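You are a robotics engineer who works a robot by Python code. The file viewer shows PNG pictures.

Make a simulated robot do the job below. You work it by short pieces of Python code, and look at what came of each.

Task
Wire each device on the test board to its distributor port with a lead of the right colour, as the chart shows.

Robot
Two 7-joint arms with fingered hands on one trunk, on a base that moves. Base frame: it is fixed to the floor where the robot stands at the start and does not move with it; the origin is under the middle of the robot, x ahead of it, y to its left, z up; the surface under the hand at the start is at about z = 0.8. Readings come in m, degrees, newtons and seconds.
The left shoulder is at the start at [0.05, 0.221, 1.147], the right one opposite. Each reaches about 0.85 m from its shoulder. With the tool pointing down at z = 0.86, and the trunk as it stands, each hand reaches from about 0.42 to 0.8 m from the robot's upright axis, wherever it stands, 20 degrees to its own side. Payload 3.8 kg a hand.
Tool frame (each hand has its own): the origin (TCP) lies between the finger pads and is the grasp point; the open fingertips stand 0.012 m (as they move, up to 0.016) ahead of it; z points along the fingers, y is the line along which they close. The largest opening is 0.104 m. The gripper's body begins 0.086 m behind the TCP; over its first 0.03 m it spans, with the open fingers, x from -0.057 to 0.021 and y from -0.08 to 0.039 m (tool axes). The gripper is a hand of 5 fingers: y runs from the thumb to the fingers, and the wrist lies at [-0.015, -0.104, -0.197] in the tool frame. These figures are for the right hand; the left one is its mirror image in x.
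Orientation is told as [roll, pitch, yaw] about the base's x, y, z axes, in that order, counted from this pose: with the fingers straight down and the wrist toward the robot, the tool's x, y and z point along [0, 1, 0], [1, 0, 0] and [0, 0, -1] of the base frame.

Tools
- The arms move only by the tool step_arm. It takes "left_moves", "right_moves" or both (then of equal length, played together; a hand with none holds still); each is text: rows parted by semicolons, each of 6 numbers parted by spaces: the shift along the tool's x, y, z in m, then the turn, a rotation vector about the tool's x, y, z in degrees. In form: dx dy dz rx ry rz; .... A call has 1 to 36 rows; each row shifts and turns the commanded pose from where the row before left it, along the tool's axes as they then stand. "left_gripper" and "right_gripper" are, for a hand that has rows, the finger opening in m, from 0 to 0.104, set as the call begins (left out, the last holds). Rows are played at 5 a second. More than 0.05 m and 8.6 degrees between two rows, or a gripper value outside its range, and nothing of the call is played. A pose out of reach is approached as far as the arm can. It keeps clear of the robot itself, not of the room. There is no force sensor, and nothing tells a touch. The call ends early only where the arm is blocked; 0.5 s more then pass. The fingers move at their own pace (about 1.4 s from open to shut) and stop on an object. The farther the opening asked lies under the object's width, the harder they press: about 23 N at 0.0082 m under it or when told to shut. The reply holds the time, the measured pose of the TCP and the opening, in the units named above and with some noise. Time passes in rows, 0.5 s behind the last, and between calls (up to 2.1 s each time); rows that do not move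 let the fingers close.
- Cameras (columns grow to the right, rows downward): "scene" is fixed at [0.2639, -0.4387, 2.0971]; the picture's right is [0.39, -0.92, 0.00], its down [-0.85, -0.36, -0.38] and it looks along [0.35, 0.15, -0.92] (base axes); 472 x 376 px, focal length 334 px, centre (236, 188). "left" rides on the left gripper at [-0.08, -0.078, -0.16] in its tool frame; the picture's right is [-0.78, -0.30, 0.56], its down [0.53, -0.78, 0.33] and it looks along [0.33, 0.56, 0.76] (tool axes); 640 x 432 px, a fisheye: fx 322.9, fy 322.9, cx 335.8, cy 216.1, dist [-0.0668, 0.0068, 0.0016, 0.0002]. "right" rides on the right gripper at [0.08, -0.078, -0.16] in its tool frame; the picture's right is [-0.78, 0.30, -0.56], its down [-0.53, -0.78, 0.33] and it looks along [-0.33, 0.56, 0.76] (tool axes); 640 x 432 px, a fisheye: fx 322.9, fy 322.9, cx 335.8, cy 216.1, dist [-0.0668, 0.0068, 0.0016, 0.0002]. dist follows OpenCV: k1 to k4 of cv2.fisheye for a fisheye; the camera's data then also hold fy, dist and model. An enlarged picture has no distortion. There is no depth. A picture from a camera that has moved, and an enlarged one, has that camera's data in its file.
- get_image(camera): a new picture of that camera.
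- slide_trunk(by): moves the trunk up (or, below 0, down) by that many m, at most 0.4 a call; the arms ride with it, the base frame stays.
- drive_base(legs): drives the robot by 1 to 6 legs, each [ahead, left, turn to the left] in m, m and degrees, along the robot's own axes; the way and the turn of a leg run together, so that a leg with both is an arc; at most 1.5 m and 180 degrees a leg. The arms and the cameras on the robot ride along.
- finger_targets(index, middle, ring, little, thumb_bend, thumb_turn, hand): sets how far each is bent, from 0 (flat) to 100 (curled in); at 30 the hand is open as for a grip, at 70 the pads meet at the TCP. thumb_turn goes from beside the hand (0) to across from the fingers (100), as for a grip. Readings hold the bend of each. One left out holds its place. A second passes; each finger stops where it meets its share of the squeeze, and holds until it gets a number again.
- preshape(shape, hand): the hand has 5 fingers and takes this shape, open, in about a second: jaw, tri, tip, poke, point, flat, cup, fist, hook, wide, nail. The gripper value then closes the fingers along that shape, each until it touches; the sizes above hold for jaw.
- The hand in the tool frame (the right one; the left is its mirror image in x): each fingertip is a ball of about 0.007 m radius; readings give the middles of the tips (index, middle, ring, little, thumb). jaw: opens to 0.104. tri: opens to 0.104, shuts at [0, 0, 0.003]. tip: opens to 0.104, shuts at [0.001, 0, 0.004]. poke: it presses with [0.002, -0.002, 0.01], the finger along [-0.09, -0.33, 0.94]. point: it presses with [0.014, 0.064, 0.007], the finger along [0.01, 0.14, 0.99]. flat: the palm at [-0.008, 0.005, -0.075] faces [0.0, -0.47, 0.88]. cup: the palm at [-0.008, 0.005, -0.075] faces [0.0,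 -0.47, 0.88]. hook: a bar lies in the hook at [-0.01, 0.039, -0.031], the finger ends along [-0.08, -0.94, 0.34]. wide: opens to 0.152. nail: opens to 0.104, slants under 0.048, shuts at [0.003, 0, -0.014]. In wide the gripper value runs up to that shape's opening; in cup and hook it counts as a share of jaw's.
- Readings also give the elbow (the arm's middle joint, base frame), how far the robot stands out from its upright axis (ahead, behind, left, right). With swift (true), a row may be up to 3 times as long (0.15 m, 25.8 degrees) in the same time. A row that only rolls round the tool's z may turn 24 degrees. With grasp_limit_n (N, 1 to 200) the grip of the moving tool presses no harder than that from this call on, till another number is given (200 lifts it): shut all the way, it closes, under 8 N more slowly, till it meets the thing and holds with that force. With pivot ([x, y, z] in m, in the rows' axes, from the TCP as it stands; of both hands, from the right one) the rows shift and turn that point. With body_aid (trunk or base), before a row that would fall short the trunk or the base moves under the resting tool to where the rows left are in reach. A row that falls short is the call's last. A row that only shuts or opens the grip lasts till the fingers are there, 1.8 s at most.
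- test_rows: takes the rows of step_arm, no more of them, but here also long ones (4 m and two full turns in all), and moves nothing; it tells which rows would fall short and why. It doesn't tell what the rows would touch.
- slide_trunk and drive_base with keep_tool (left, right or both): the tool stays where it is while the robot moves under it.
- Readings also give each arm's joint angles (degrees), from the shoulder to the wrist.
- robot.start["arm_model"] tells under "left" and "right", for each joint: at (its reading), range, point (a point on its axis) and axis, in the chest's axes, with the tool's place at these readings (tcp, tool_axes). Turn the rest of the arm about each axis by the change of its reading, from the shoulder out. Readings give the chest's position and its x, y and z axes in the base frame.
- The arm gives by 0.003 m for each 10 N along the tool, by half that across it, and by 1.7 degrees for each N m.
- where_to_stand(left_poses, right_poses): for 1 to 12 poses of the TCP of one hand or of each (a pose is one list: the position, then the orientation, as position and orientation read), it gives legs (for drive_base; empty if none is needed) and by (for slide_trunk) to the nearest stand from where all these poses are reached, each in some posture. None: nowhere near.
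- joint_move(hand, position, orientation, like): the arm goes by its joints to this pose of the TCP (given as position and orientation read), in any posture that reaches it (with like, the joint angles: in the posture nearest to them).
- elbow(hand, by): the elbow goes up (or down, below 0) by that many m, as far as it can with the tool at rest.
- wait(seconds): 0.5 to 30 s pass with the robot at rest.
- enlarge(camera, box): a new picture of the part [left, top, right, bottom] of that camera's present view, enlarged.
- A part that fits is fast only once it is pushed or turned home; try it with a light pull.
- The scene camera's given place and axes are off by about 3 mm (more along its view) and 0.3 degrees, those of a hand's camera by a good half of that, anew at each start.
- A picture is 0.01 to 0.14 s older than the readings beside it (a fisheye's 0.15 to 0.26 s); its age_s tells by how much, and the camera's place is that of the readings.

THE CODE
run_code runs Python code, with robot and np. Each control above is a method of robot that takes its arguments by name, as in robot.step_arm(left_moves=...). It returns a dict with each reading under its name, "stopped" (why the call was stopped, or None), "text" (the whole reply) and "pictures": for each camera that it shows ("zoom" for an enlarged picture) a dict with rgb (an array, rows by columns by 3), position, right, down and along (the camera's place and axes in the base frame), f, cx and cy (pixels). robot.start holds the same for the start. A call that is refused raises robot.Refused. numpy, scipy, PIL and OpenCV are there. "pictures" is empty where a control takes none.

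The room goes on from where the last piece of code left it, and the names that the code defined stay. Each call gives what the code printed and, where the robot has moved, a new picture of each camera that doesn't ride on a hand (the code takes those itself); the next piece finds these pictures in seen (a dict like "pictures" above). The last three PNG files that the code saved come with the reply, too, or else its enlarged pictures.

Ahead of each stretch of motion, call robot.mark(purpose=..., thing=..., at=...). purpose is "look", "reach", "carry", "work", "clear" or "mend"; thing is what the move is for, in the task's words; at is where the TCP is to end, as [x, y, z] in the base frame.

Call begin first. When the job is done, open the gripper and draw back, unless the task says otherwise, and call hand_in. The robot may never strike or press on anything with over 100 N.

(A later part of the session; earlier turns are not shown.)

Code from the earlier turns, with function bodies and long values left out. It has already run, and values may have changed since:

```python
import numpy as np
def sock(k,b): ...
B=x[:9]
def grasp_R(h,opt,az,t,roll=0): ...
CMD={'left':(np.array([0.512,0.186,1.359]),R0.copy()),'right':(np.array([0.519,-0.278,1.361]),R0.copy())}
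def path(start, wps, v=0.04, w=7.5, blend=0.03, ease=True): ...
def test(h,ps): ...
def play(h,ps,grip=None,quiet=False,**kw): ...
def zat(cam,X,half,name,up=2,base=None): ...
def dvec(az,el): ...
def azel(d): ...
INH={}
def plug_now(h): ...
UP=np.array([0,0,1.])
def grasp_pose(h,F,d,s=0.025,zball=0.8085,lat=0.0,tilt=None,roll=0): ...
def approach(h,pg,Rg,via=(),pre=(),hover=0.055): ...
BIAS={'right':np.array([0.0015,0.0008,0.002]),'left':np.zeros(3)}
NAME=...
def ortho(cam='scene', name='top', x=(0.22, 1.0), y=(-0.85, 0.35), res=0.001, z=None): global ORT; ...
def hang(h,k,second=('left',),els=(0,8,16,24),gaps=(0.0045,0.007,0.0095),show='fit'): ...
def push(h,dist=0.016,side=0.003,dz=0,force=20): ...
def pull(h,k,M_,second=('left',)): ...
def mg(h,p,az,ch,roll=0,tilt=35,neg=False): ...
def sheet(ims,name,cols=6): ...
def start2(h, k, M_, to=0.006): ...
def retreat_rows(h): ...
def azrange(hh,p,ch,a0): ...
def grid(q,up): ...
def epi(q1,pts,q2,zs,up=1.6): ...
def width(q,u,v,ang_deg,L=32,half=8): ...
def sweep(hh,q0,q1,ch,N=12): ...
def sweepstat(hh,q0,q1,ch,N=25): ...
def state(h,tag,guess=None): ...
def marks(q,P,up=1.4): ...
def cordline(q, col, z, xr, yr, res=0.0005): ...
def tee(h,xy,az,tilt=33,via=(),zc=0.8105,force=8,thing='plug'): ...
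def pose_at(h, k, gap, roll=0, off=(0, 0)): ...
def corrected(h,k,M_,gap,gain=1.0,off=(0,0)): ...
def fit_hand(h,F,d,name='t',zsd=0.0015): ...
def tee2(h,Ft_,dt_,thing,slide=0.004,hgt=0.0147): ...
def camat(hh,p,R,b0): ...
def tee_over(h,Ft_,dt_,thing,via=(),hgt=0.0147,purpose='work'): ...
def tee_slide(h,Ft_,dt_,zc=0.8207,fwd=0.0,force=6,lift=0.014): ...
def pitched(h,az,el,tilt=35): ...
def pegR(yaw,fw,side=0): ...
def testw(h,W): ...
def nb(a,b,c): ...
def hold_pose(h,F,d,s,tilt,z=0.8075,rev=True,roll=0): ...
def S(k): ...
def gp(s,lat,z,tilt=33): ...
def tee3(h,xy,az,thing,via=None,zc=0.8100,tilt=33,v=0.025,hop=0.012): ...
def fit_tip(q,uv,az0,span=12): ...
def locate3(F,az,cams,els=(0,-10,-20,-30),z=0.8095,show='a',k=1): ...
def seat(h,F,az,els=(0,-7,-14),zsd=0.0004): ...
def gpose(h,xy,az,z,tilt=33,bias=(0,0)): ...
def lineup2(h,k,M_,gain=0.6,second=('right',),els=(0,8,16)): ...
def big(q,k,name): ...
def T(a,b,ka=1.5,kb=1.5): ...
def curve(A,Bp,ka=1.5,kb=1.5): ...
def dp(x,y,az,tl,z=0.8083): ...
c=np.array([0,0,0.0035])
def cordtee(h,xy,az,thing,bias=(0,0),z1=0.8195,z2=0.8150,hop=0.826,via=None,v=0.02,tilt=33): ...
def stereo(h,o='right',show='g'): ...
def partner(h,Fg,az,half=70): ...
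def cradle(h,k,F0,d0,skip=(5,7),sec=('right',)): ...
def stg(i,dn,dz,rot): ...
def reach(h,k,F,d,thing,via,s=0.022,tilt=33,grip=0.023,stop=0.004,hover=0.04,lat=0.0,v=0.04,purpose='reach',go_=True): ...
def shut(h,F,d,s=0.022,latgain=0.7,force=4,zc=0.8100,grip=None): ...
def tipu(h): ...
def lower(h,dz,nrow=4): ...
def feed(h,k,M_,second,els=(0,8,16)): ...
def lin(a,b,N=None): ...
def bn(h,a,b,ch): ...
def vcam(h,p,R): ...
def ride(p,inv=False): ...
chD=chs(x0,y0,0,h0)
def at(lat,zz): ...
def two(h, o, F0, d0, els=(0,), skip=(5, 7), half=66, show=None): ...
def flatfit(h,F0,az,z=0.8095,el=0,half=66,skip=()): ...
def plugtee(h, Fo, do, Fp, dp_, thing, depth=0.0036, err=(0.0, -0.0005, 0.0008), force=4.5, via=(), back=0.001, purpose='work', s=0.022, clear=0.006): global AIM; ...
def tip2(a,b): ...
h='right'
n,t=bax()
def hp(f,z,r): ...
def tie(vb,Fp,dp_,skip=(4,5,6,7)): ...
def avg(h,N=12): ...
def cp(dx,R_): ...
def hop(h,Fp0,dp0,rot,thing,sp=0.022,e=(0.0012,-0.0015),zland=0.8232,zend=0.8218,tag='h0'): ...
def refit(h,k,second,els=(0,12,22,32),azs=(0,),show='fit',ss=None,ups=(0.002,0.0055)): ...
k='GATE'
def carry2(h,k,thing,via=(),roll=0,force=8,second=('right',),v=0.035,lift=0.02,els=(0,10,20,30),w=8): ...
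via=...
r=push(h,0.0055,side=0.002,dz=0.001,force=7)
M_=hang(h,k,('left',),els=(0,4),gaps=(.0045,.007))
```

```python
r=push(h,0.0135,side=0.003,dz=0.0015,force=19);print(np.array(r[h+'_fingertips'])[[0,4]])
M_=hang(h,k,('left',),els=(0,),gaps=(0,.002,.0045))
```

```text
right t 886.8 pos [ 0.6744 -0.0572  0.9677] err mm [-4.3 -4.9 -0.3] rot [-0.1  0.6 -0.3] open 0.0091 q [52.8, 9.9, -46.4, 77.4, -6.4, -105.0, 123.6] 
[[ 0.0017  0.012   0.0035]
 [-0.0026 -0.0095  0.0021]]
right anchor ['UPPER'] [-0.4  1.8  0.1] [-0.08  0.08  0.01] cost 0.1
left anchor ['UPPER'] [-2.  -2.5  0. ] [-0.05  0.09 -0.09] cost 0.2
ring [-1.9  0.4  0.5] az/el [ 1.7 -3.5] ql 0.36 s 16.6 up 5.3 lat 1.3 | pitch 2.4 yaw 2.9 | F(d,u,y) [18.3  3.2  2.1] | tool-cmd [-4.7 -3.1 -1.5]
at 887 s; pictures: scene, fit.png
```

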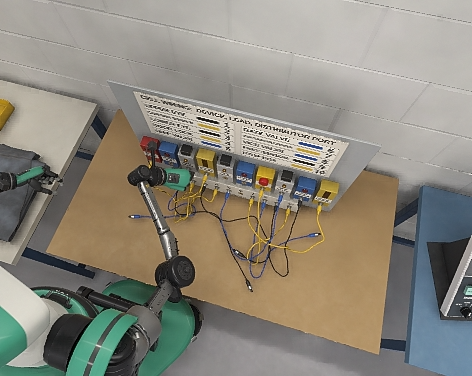

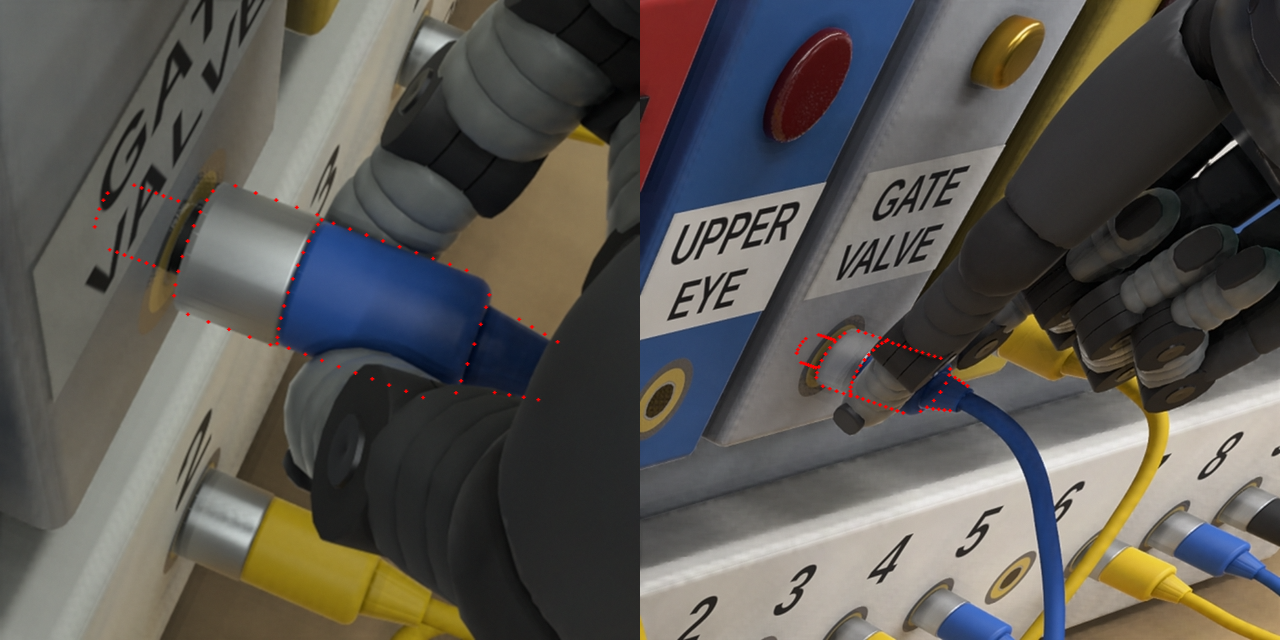

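```python
r=push(h,0.0042,side=0.002,dz=0.0,force=20);print(np.array(r[h+'_fingertips'])[[0,4]])
M_=hang(h,k,('left',),els=(0,),gaps=(0,.002))
```

```text
right t 887.5 pos [ 0.6763 -0.0558  0.9667] err mm [-6.4 -4.8 -1.3] rot [-0.1  0.7 -0.5] open 0.0092 q [53.3, 9.4, -46.3, 76.1, -6.4, -104.6, 123.5] 
[[ 0.0005  0.0131  0.0037]
 [-0.0046 -0.0097  0.0018]]
right anchor ['UPPER'] [1.7 1.9 0.4] [-0.08 -0.05  0.01] cost 0.3
left anchor ['UPPER'] [-1.2 -2.   0.5] [-0.09 -0.03  0.08] cost 0.1
ring [-0.  -0.8  0.2] az/el [ 1.3 -3.4] ql 0.29 s 15.3 up 2.5 lat 2.8 | pitch 2.7 yaw 3.1 | F(d,u,y) [17.   0.3  3.6] | tool-cmd [-5.6 -3.4  0.9]
at 888 s; pictures: scene, fit.png
```

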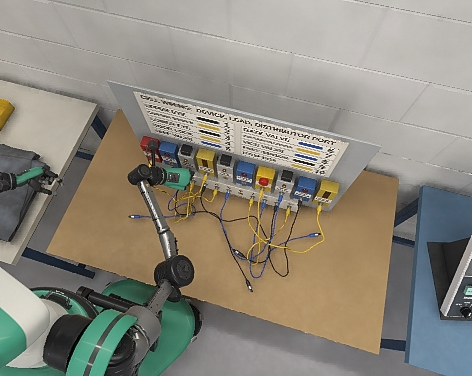

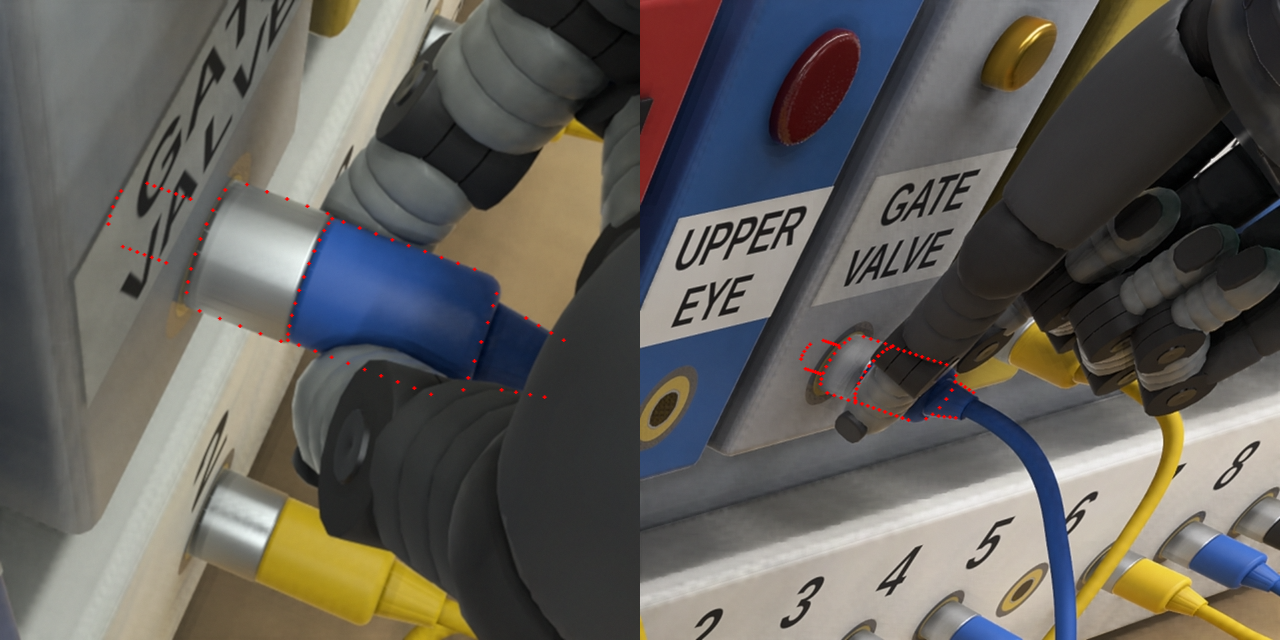

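```python
M_=pull(h,k,M_,('left',))
X=sock(k,B);sheet([zat('right',X-0.004*n,24,'t3',0)['rgb'],zat('right',sock(2,B)-0.004*n,16,'t4',0)['rgb']],'g',2)
```

```text
right t 888.6 pos [ 0.6728 -0.0577  0.9672] err mm [ 1.8 -0.9 -0.8] rot [0.1 0.1 0.2] open 0.0092 q [51.8, 10.8, -46.0, 79.7, -6.6, -105.1, 123.4] 
right anchor ['UPPER'] [2.3 1.8 0.5] [-0.08 -0.07  0.01] cost 0.4
left anchor ['UPPER'] [-1.1 -1.9  0.4] [-0.06 -0.01  0.11] cost 0.1
ring [0.1 0.  0.4] az/el [ 1.  -3.2] ql 0.33 s 18.3 up 4.3 lat 0.8 | pitch 2.3 yaw 4.0 | F(d,u,y) [20.   2.2  2.1] | tool-cmd [ 3.9 -0.2 -0.6]
HOLDS
at 889 s; pictures: scene, a.png, g.png
```

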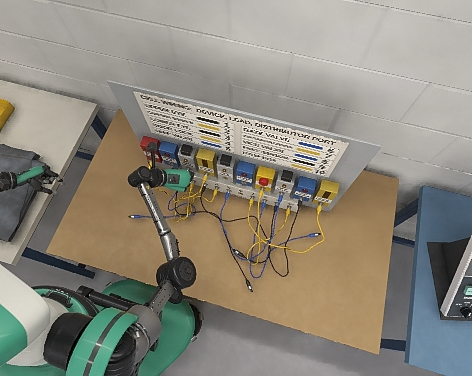

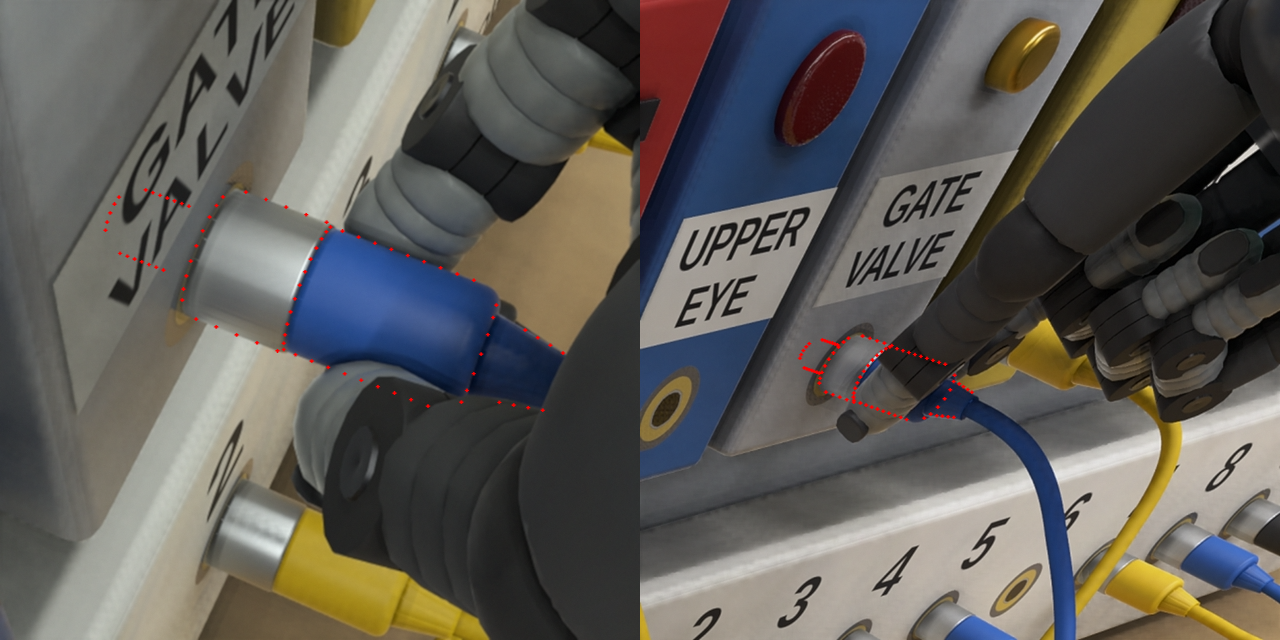

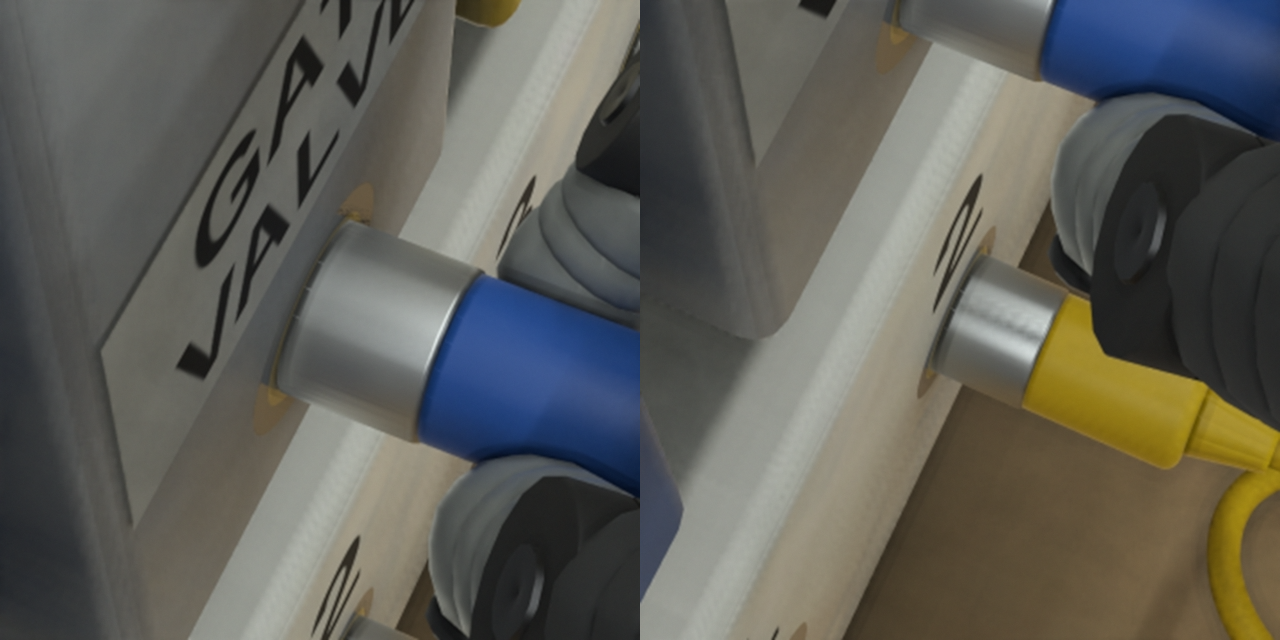

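```python
big(zat('left',(0.56,-0.04,0.83),85,'t3',0),2.0,'b');ortho('scene','top',x=(0.3,0.8),y=(-0.55,0.25),res=0.0007);big(zat('right',(0.57,-0.03,0.81),110,'t4',0),1.8,'a')
```

```text
at 889 s; pictures: b.png, top.png, a.png
```

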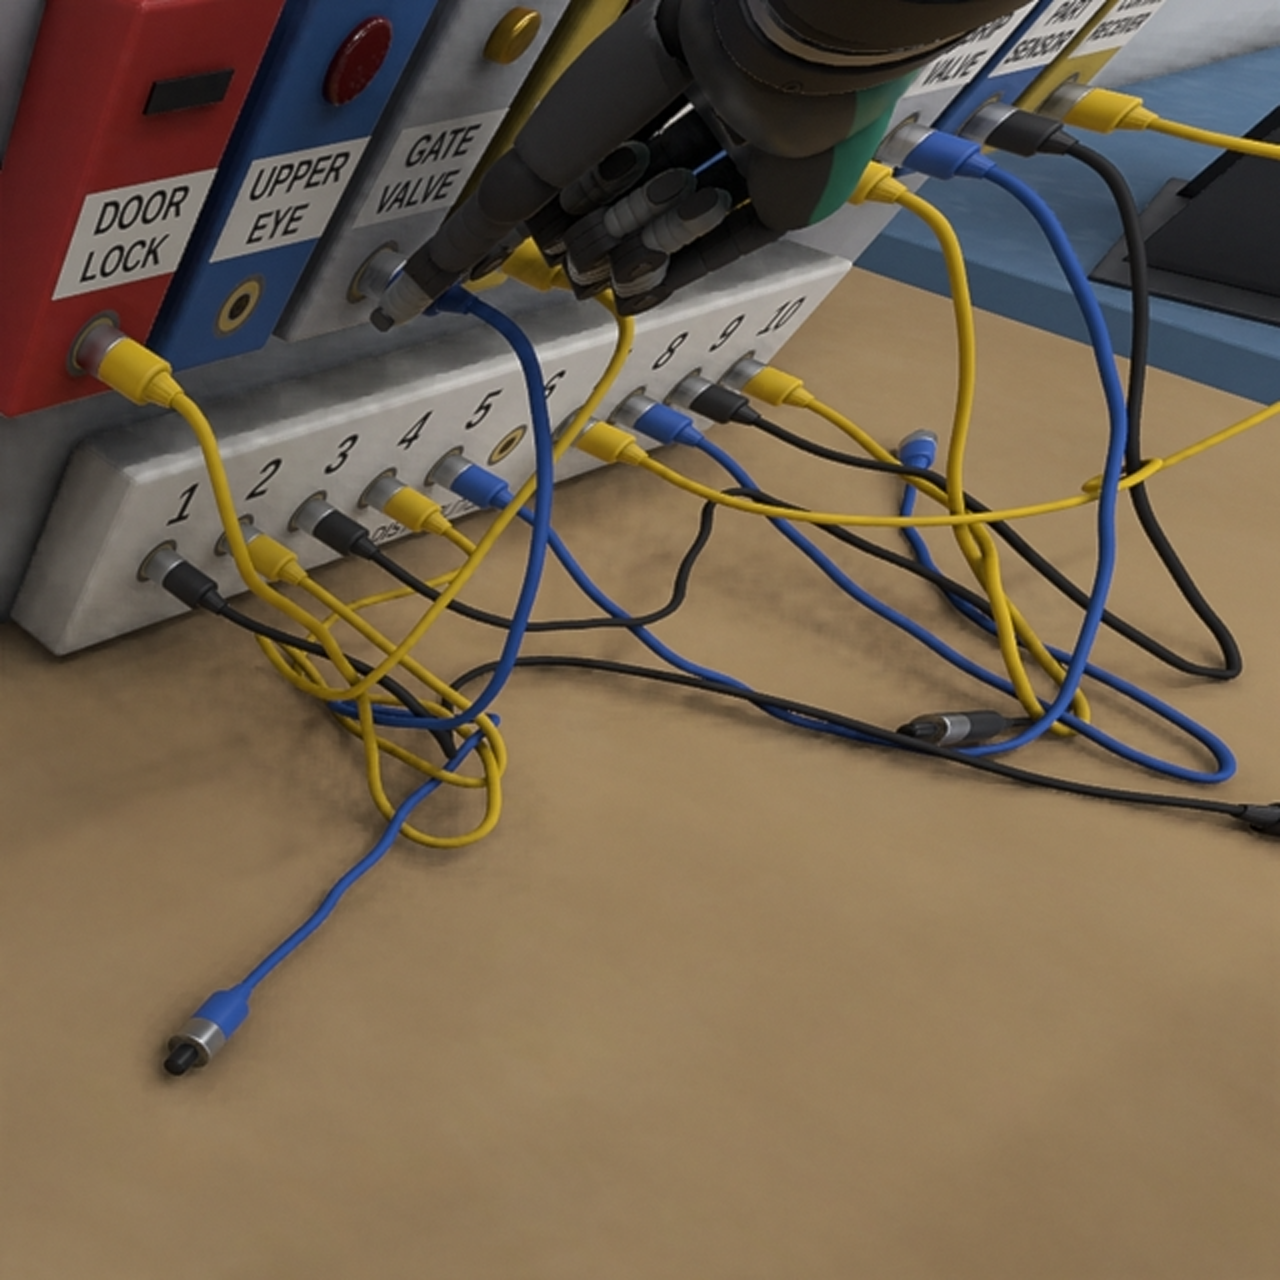

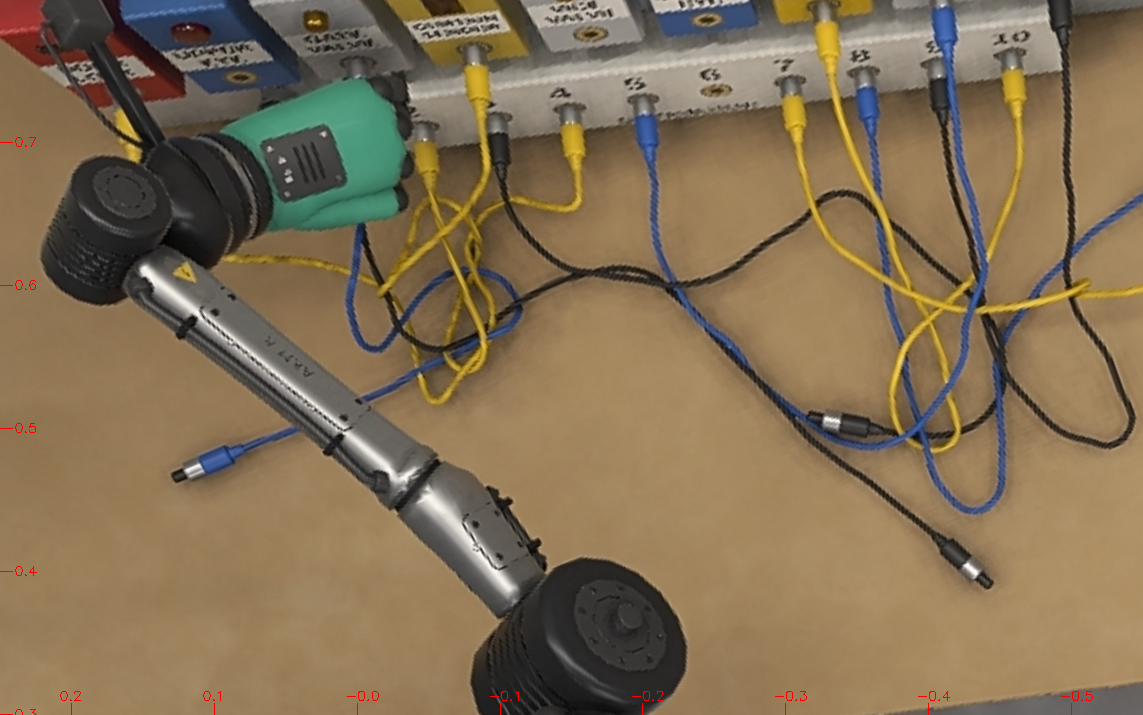

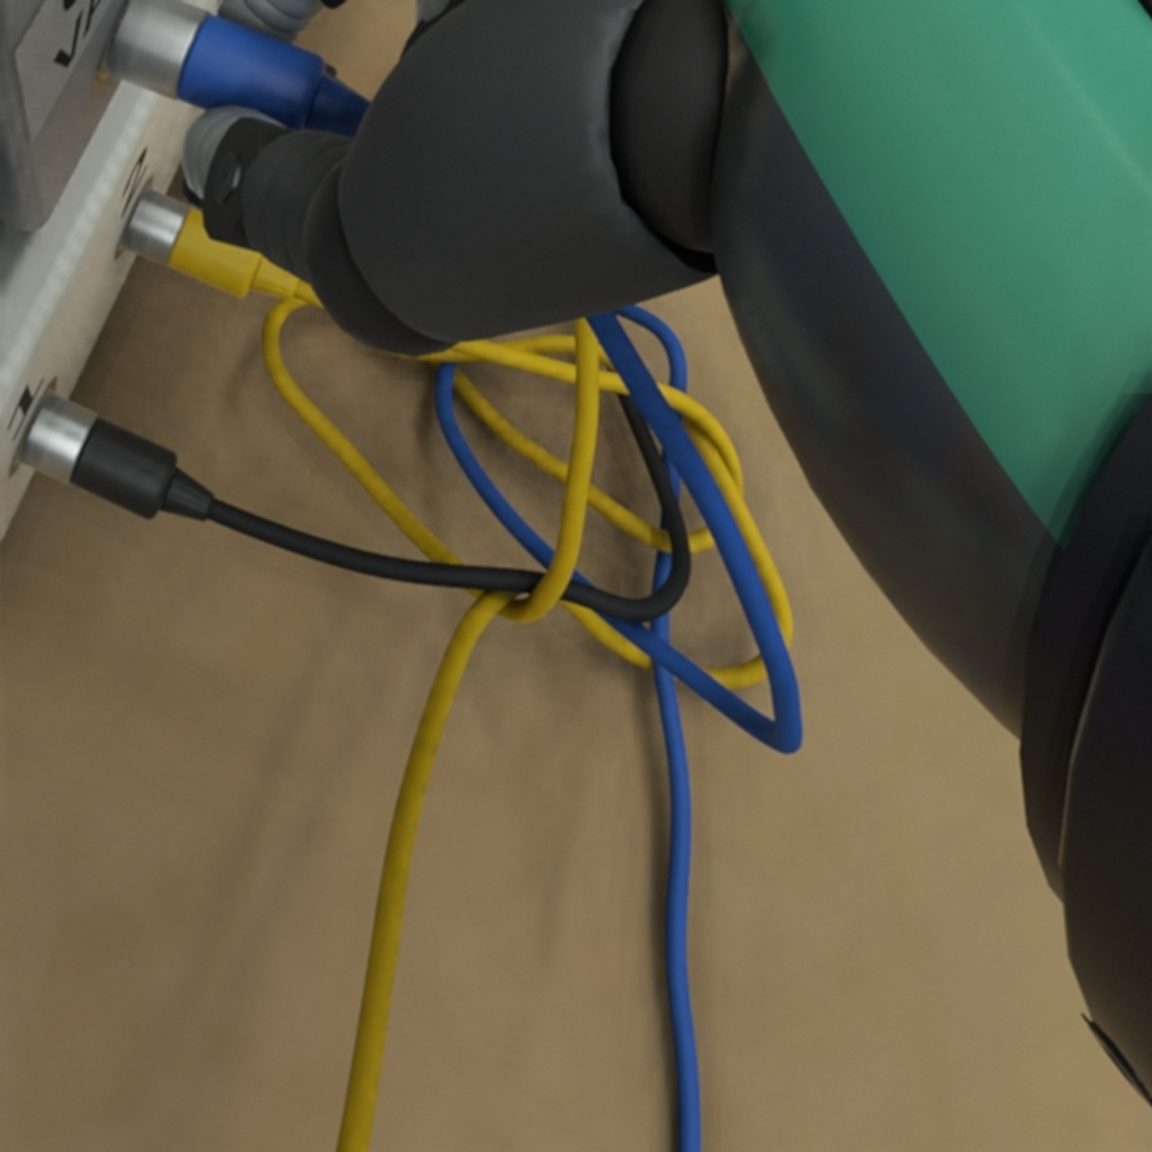

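```python
ortho('scene','top',x=(0.36,0.76),y=(-0.66,-0.22),res=0.00036);big(zat('left',(0.55,-0.42,0.83),38,'t3',0),2.1,'b');big(zat('right',(0.54,-0.42,0.81),50,'t4',0),1.9,'a')
for p_ in((0.40,0.07),(0.477,0.096),(0.45,-0.12),(0.45,-0.28),(0.52,-0.30),(0.41,-0.42),(0.52,-0.45),(0.68,-0.58)):
    print(p_,[(a,round(mg('right',(*p_,0.81),a,chD,tilt=29))) for a in(-130,-110,-90,-65,-30,10,50,90,140,190,227)])
```

```text
(0.4, 0.07) [(-130, 22), (-110, 10), (-90, 4), (-65, 4), (-30, 7), (10, 14), (50, 32), (90, 25), (140, 41), (190, 46), (227, 23)]
(0.477, 0.096) [(-130, -1), (-110, -1), (-90, -1), (-65, -1), (-30, -1), (10, 14), (50, 32), (90, 39), (140, 56), (190, 19), (227, -1)]
(0.45, -0.12) [(-130, 24), (-110, 21), (-90, 19), (-65, 18), (-30, 18), (10, 25), (50, 19), (90, 24), (140, 48), (190, 41), (227, 26)]
(0.45, -0.28) [(-130, 21), (-110, 20), (-90, 19), (-65, 19), (-30, 18), (10, 21), (50, 20), (90, 35), (140, 54), (190, 31), (227, 21)]
(0.52, -0.3) [(-130, -1), (-110, 2), (-90, 17), (-65, 20), (-30, 22), (10, 33), (50, 32), (90, 49), (140, 43), (190, -1), (227, -1)]
(0.41, -0.42) [(-130, 23), (-110, 19), (-90, 20), (-65, 20), (-30, 25), (10, 21), (50, 30), (90, 49), (140, 46), (190, 22), (227, 22)]
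(0.52, -0.45) [(-130, -1), (-110, -1), (-90, 20), (-65, 25), (-30, 29), (10, 41), (50, 49), (90, 53), (140, -1), (190, -1), (227, -1)]
(0.68, -0.58) [(-130, -1), (-110, -1), (-90, -1), (-65, -1), (-30, -1), (10, 22), (50, -1), (90, -1), (140, -1), (190, -1), (227, -1)]
at 889 s; pictures: top.png, b.png, a.png
```

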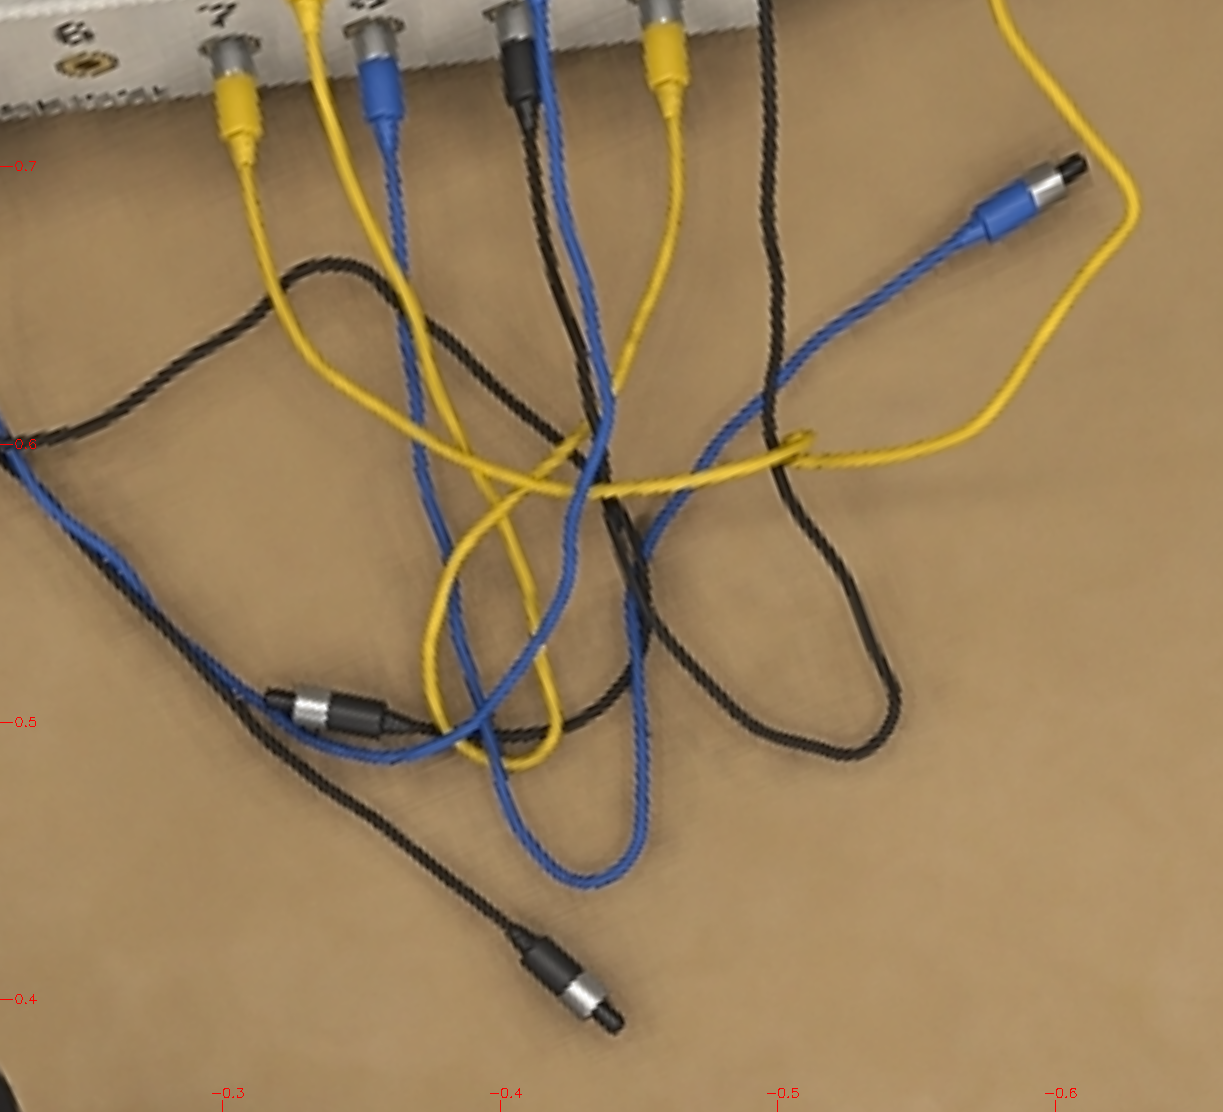

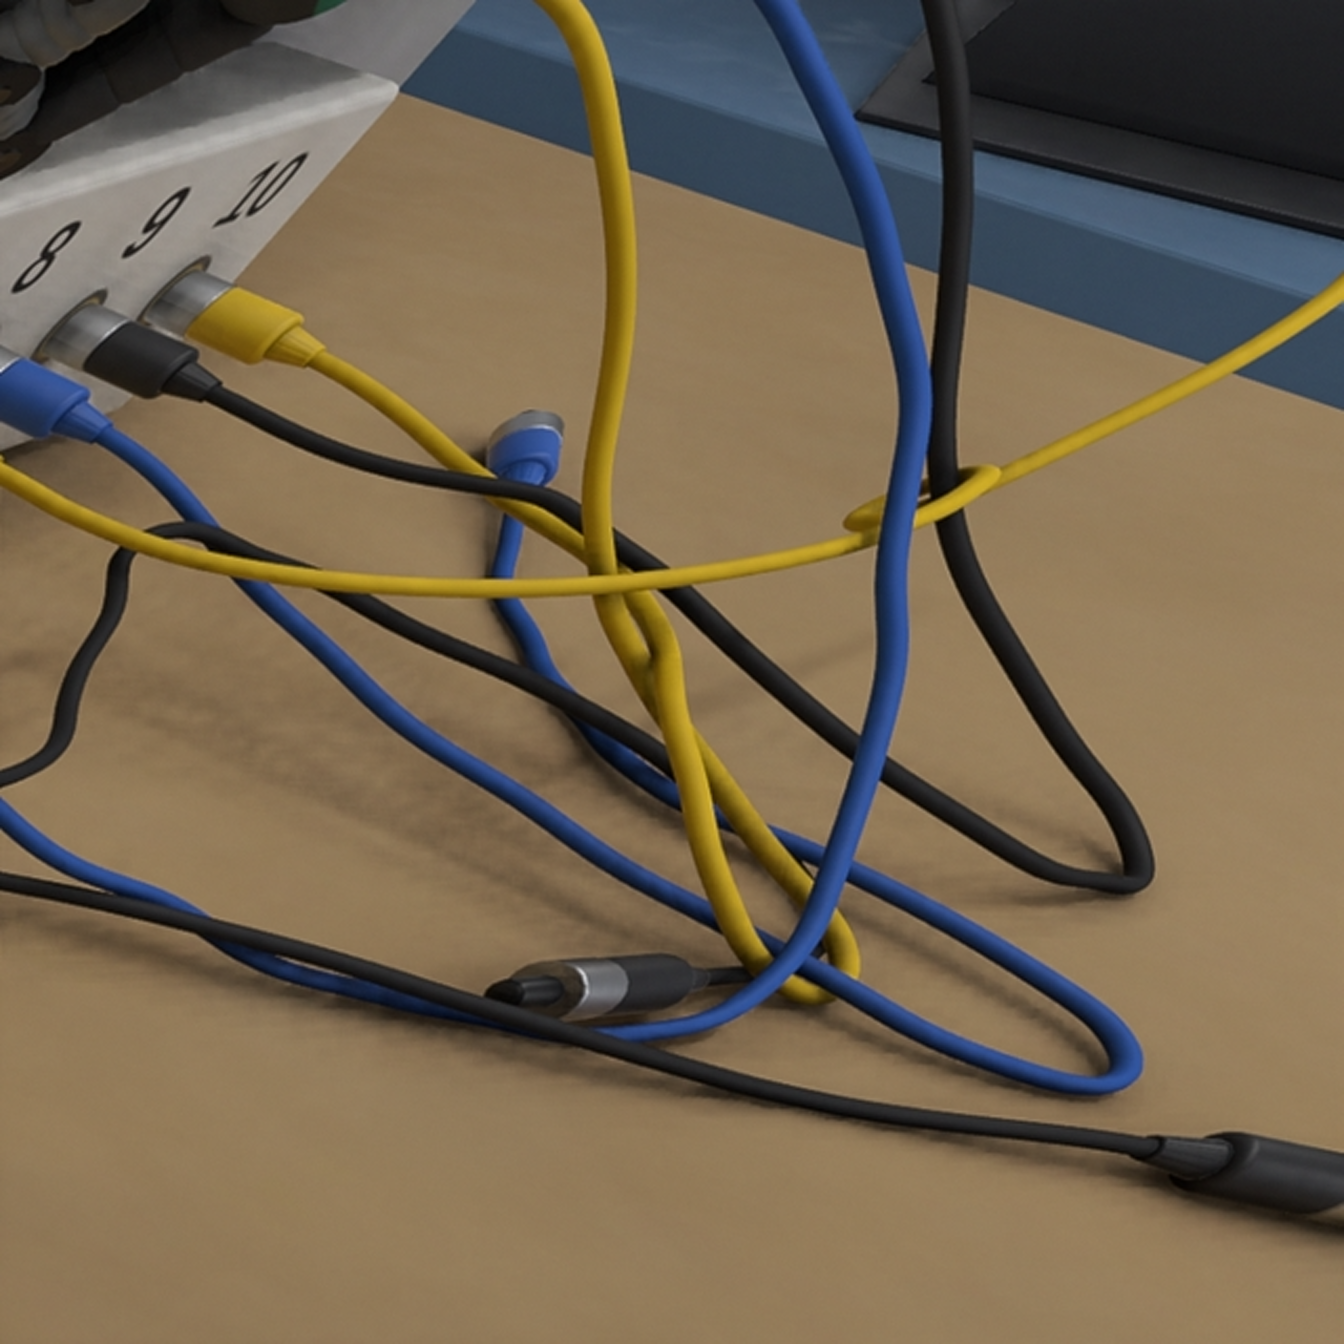

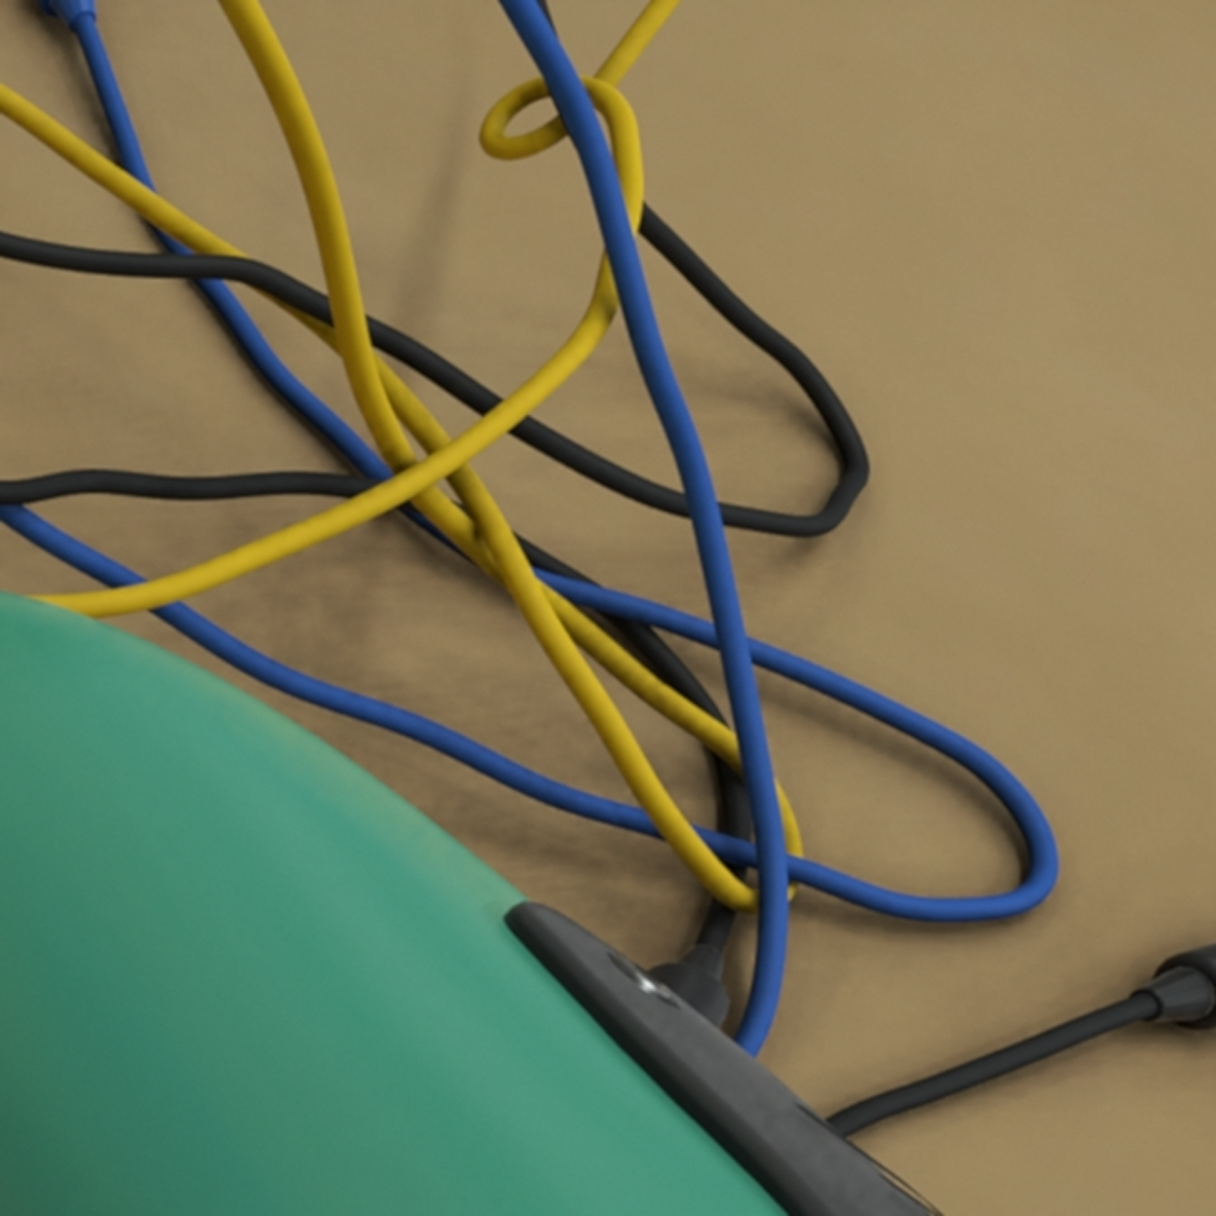

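```python
F,d=locate3(np.array([0.397,-0.435,0.8095]),227,('scene',),els=(0,),show='a');F=np.r_[F[:2],0.8095];d=dvec(np.radians(azel(d)[0]),0)
via=[(np.array([0.56,-0.11,0.99]),grasp_R(h,'B',38,32,0)),(np.array([0.46,-0.24,0.95]),grasp_R(h,'B',115,30,0)),(np.array([0.415,-0.37,0.895]),grasp_R(h,'B',190,28,0))]
reach(h,'GATE',F,d,'free plug of the black lead from port 1',via,s=0.022,tilt=28,grip=0.027,stop=0.010,hover=0.035,go_=False)
pg,Rg=grasp_pose(h,F,d,s=0.022,tilt=28);zz=0.8078
W=[dp(0.385,-0.36,200,29,zz),dp(0.36,-0.24,160,30,zz),dp(0.36,-0.10,122,31,zz),dp(0.385,0.03,104,31,zz)]
ps=approach(h,pg,Rg,[retreat_rows(h)[1]]+via,[],0.035);ps=ps+path(ps[-1],W,v=0.035,w=7,blend=0.02)
ps2=ps[::3]+[ps[-1]];print(len(ps),len(ps2),test(h,ps2)['text'])
```

```text
F [ 0.3971 -0.4348  0.808 ] [-132.4    0.2] ql 0.86 z at s22 0.8079
36 every row is in reach
54 19 every row is in reach
right fingertips at the last pose, as now bent (base frame): [[0.397, 0.033, 0.809], [0.394, -0.011, 0.858], [0.396, -0.028, 0.856], [0.398, -0.041, 0.854], [0.375, 0.024, 0.808]]
at 889 s; pictures: scene, a.png
```

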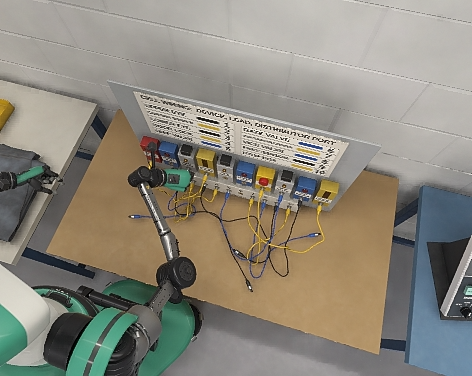

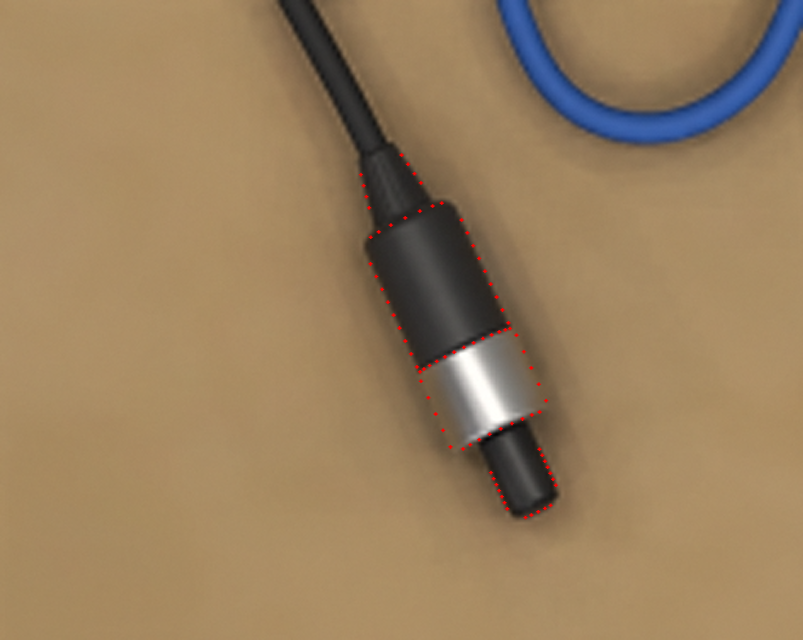

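```python
F,d=reach(h,'GATE',F,d,'free plug of the black lead from port 1',via,s=0.022,tilt=28,grip=0.025,stop=0.010,hover=0.035)
```

```text
36 every row is in reach
right t 896.8 pos [ 0.4148 -0.4189  0.8223] err mm [ 1.8 -1.6  0.7] rot [ 0.4  0.2 -0. ] open 0.0241 q [51.6, 54.7, -65.0, 56.2, 87.8, -112.6, -123.7] 
open: s 19.4 up -8.6 lat 0.8 | pitch 6.8 yaw 1.0 | F(d,u,y) [22.2 -9.2  1.1] ql 0.85 [ 0.3968 -0.4339  0.8096] [-133.5   -0.4] tcp [ 0.4118 -0.4193  0.8215]
at 897 s; pictures: scene, g.png
```

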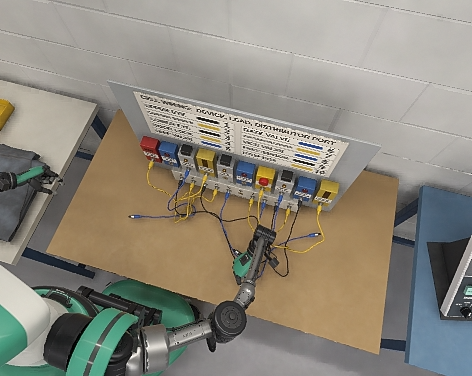

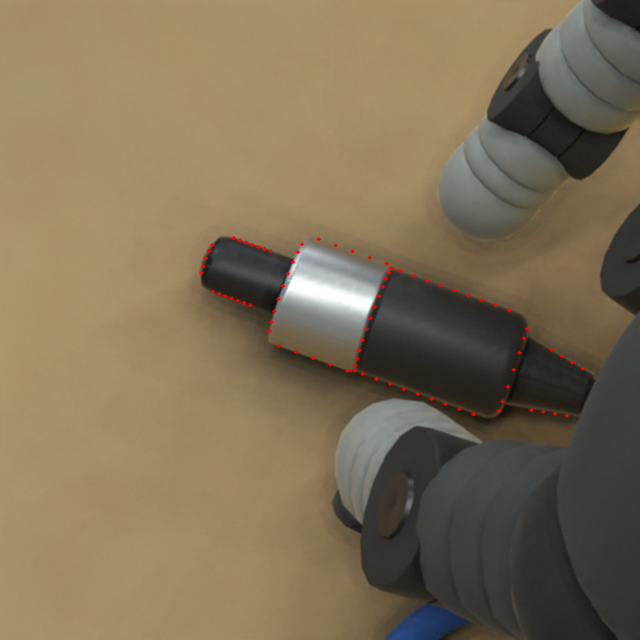

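```python
im0=shut(h,F,d,s=0.0222,zc=0.8104,force=3,latgain=0.9)
p0,Ra=CMD[h];zz=(p0+Ra@c)[2]+0.0003
W=[dp(0.367,-0.385,203,28,zz),dp(0.34,-0.29,163,29,zz),dp(0.34,-0.15,124,30,zz),dp(0.368,-0.03,107,30,zz),dp(0.393,0.058,104,30,zz)]
ps=path(CMD[h],W,v=0.033,w=7.5,blend=0.02);tx=test(h,ps)['text'];print(len(ps),tx.split('\n')[0])
if tx.startswith('every'):
    robot.mark(purpose='carry',thing='free plug of the black lead from port 1, over to the left',at=ps[-1][0].tolist())
    play(h,ps+[ps[-1]]*2,grip=0.0,grasp_limit_n=4);im1=state(h,'dragged');sheet([im0,im1],'g',2);ortho('scene','top',x=(0.3,0.8),y=(-0.65,0.25),res=0.0008)
```

```text
closed s 22.8 up 2.8 lat -3.6 | pitch 5.2 yaw 0.7 | F(d,u,y) [24.5  2.  -3.4] ql 0.60 z 0.8115 cmd 0.8104 [0.001  0.01   0.0042] [ 0.0008 -0.0162  0.0029]
22 every row is in reach
right t 904.0 pos [0.3936 0.0544 0.813 ] err mm [ 0.2 -1.9  2.4] rot [-0.   0.1 -0.2] open 0.0113 q [11.7, 40.1, -51.9, 119.3, 15.3, -46.5, 64.9] 
dragged s 22.0 up 2.4 lat -2.9 | pitch 3.3 yaw -2.0 | F(d,u,y) [23.7  0.8 -3.6] ql 0.60 z 0.8130 cmd 0.8106 [0.001  0.01   0.0042] [ 0.0012 -0.0155  0.0026]
at 904 s; pictures: scene, g.png, top.png
```

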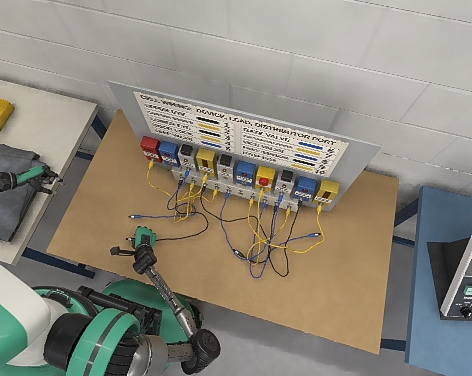

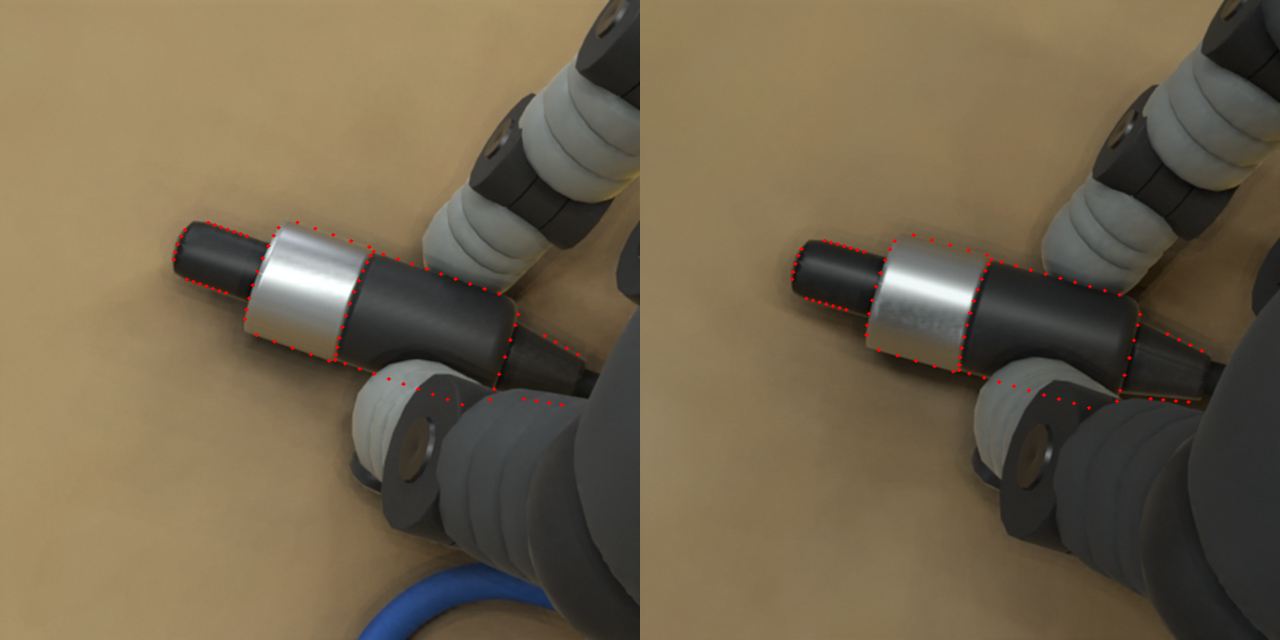

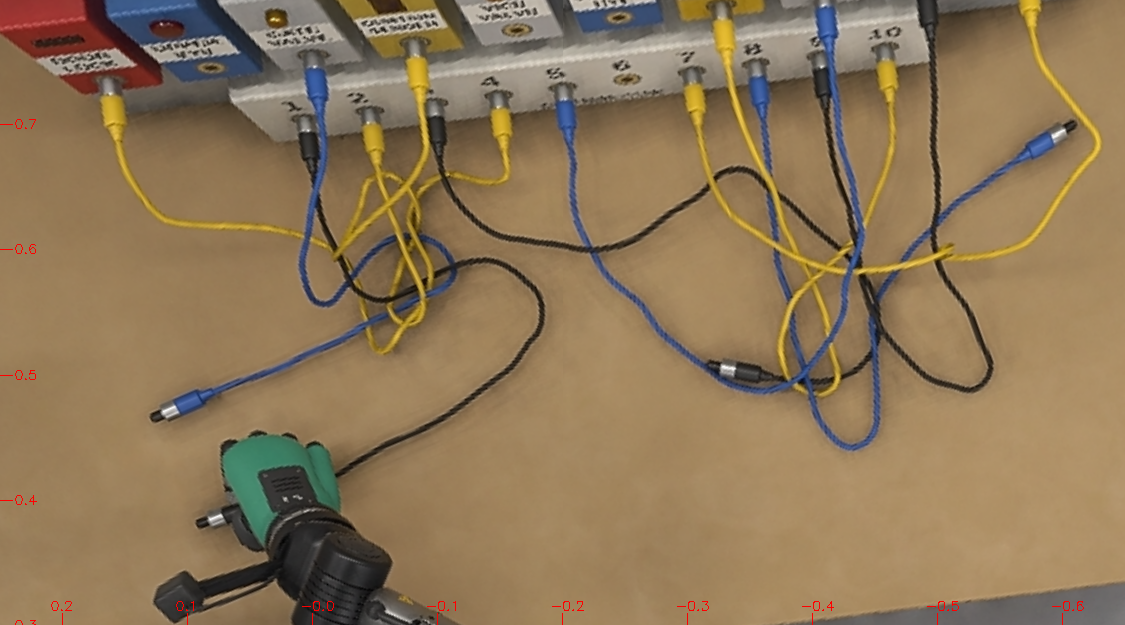

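```python
Fk,dk=plug_now(h)
F,d=locate3(np.array([0.469,0.117,0.8095]),114,('scene',),els=(0,),show='a');F=np.r_[F[:2],0.8095];d=dvec(np.radians(azel(d)[0]),0)
p0,Ra=CMD[h];robot.mark(purpose='clear',thing='free plug of the black lead from port 1',at=(p0+0.025*UP).tolist())
play(h,[(p0+0.001*UP,Ra),(p0+0.002*UP,Ra),(p0+0.012*UP,Ra)],grip=0.024,quiet=True)
F,d=reach(h,None,F,d,'free plug of the blue lead',[(p0+0.026*UP+np.array([0.012,0.004,0]),Ra)],s=0.0225,tilt=31,grip=None,stop=0.008,hover=0.026)
```

```text
F [0.4693 0.1168 0.81  ] [114.    0.8] ql 0.87 z at s22 0.8097
7 every row is in reach
right t 907.0 pos [0.479  0.0938 0.8206] err mm [-0.2 -0.8  1.1] rot [ 0.3  0.  -0.1] open 0.023 q [30.8, 31.5, -55.9, 99.1, 41.5, -42.6, 42.7] 
open: s 19.5 up -7.4 lat -0.1 | pitch 2.4 yaw 0.8 | F(d,u,y) [21.8 -9.5  0.2] ql 0.82 [0.4702 0.1157 0.8099] [112.9  -1.2] tcp [0.4785 0.0962 0.8208]
at 907 s; pictures: scene, a.png, g.png
```

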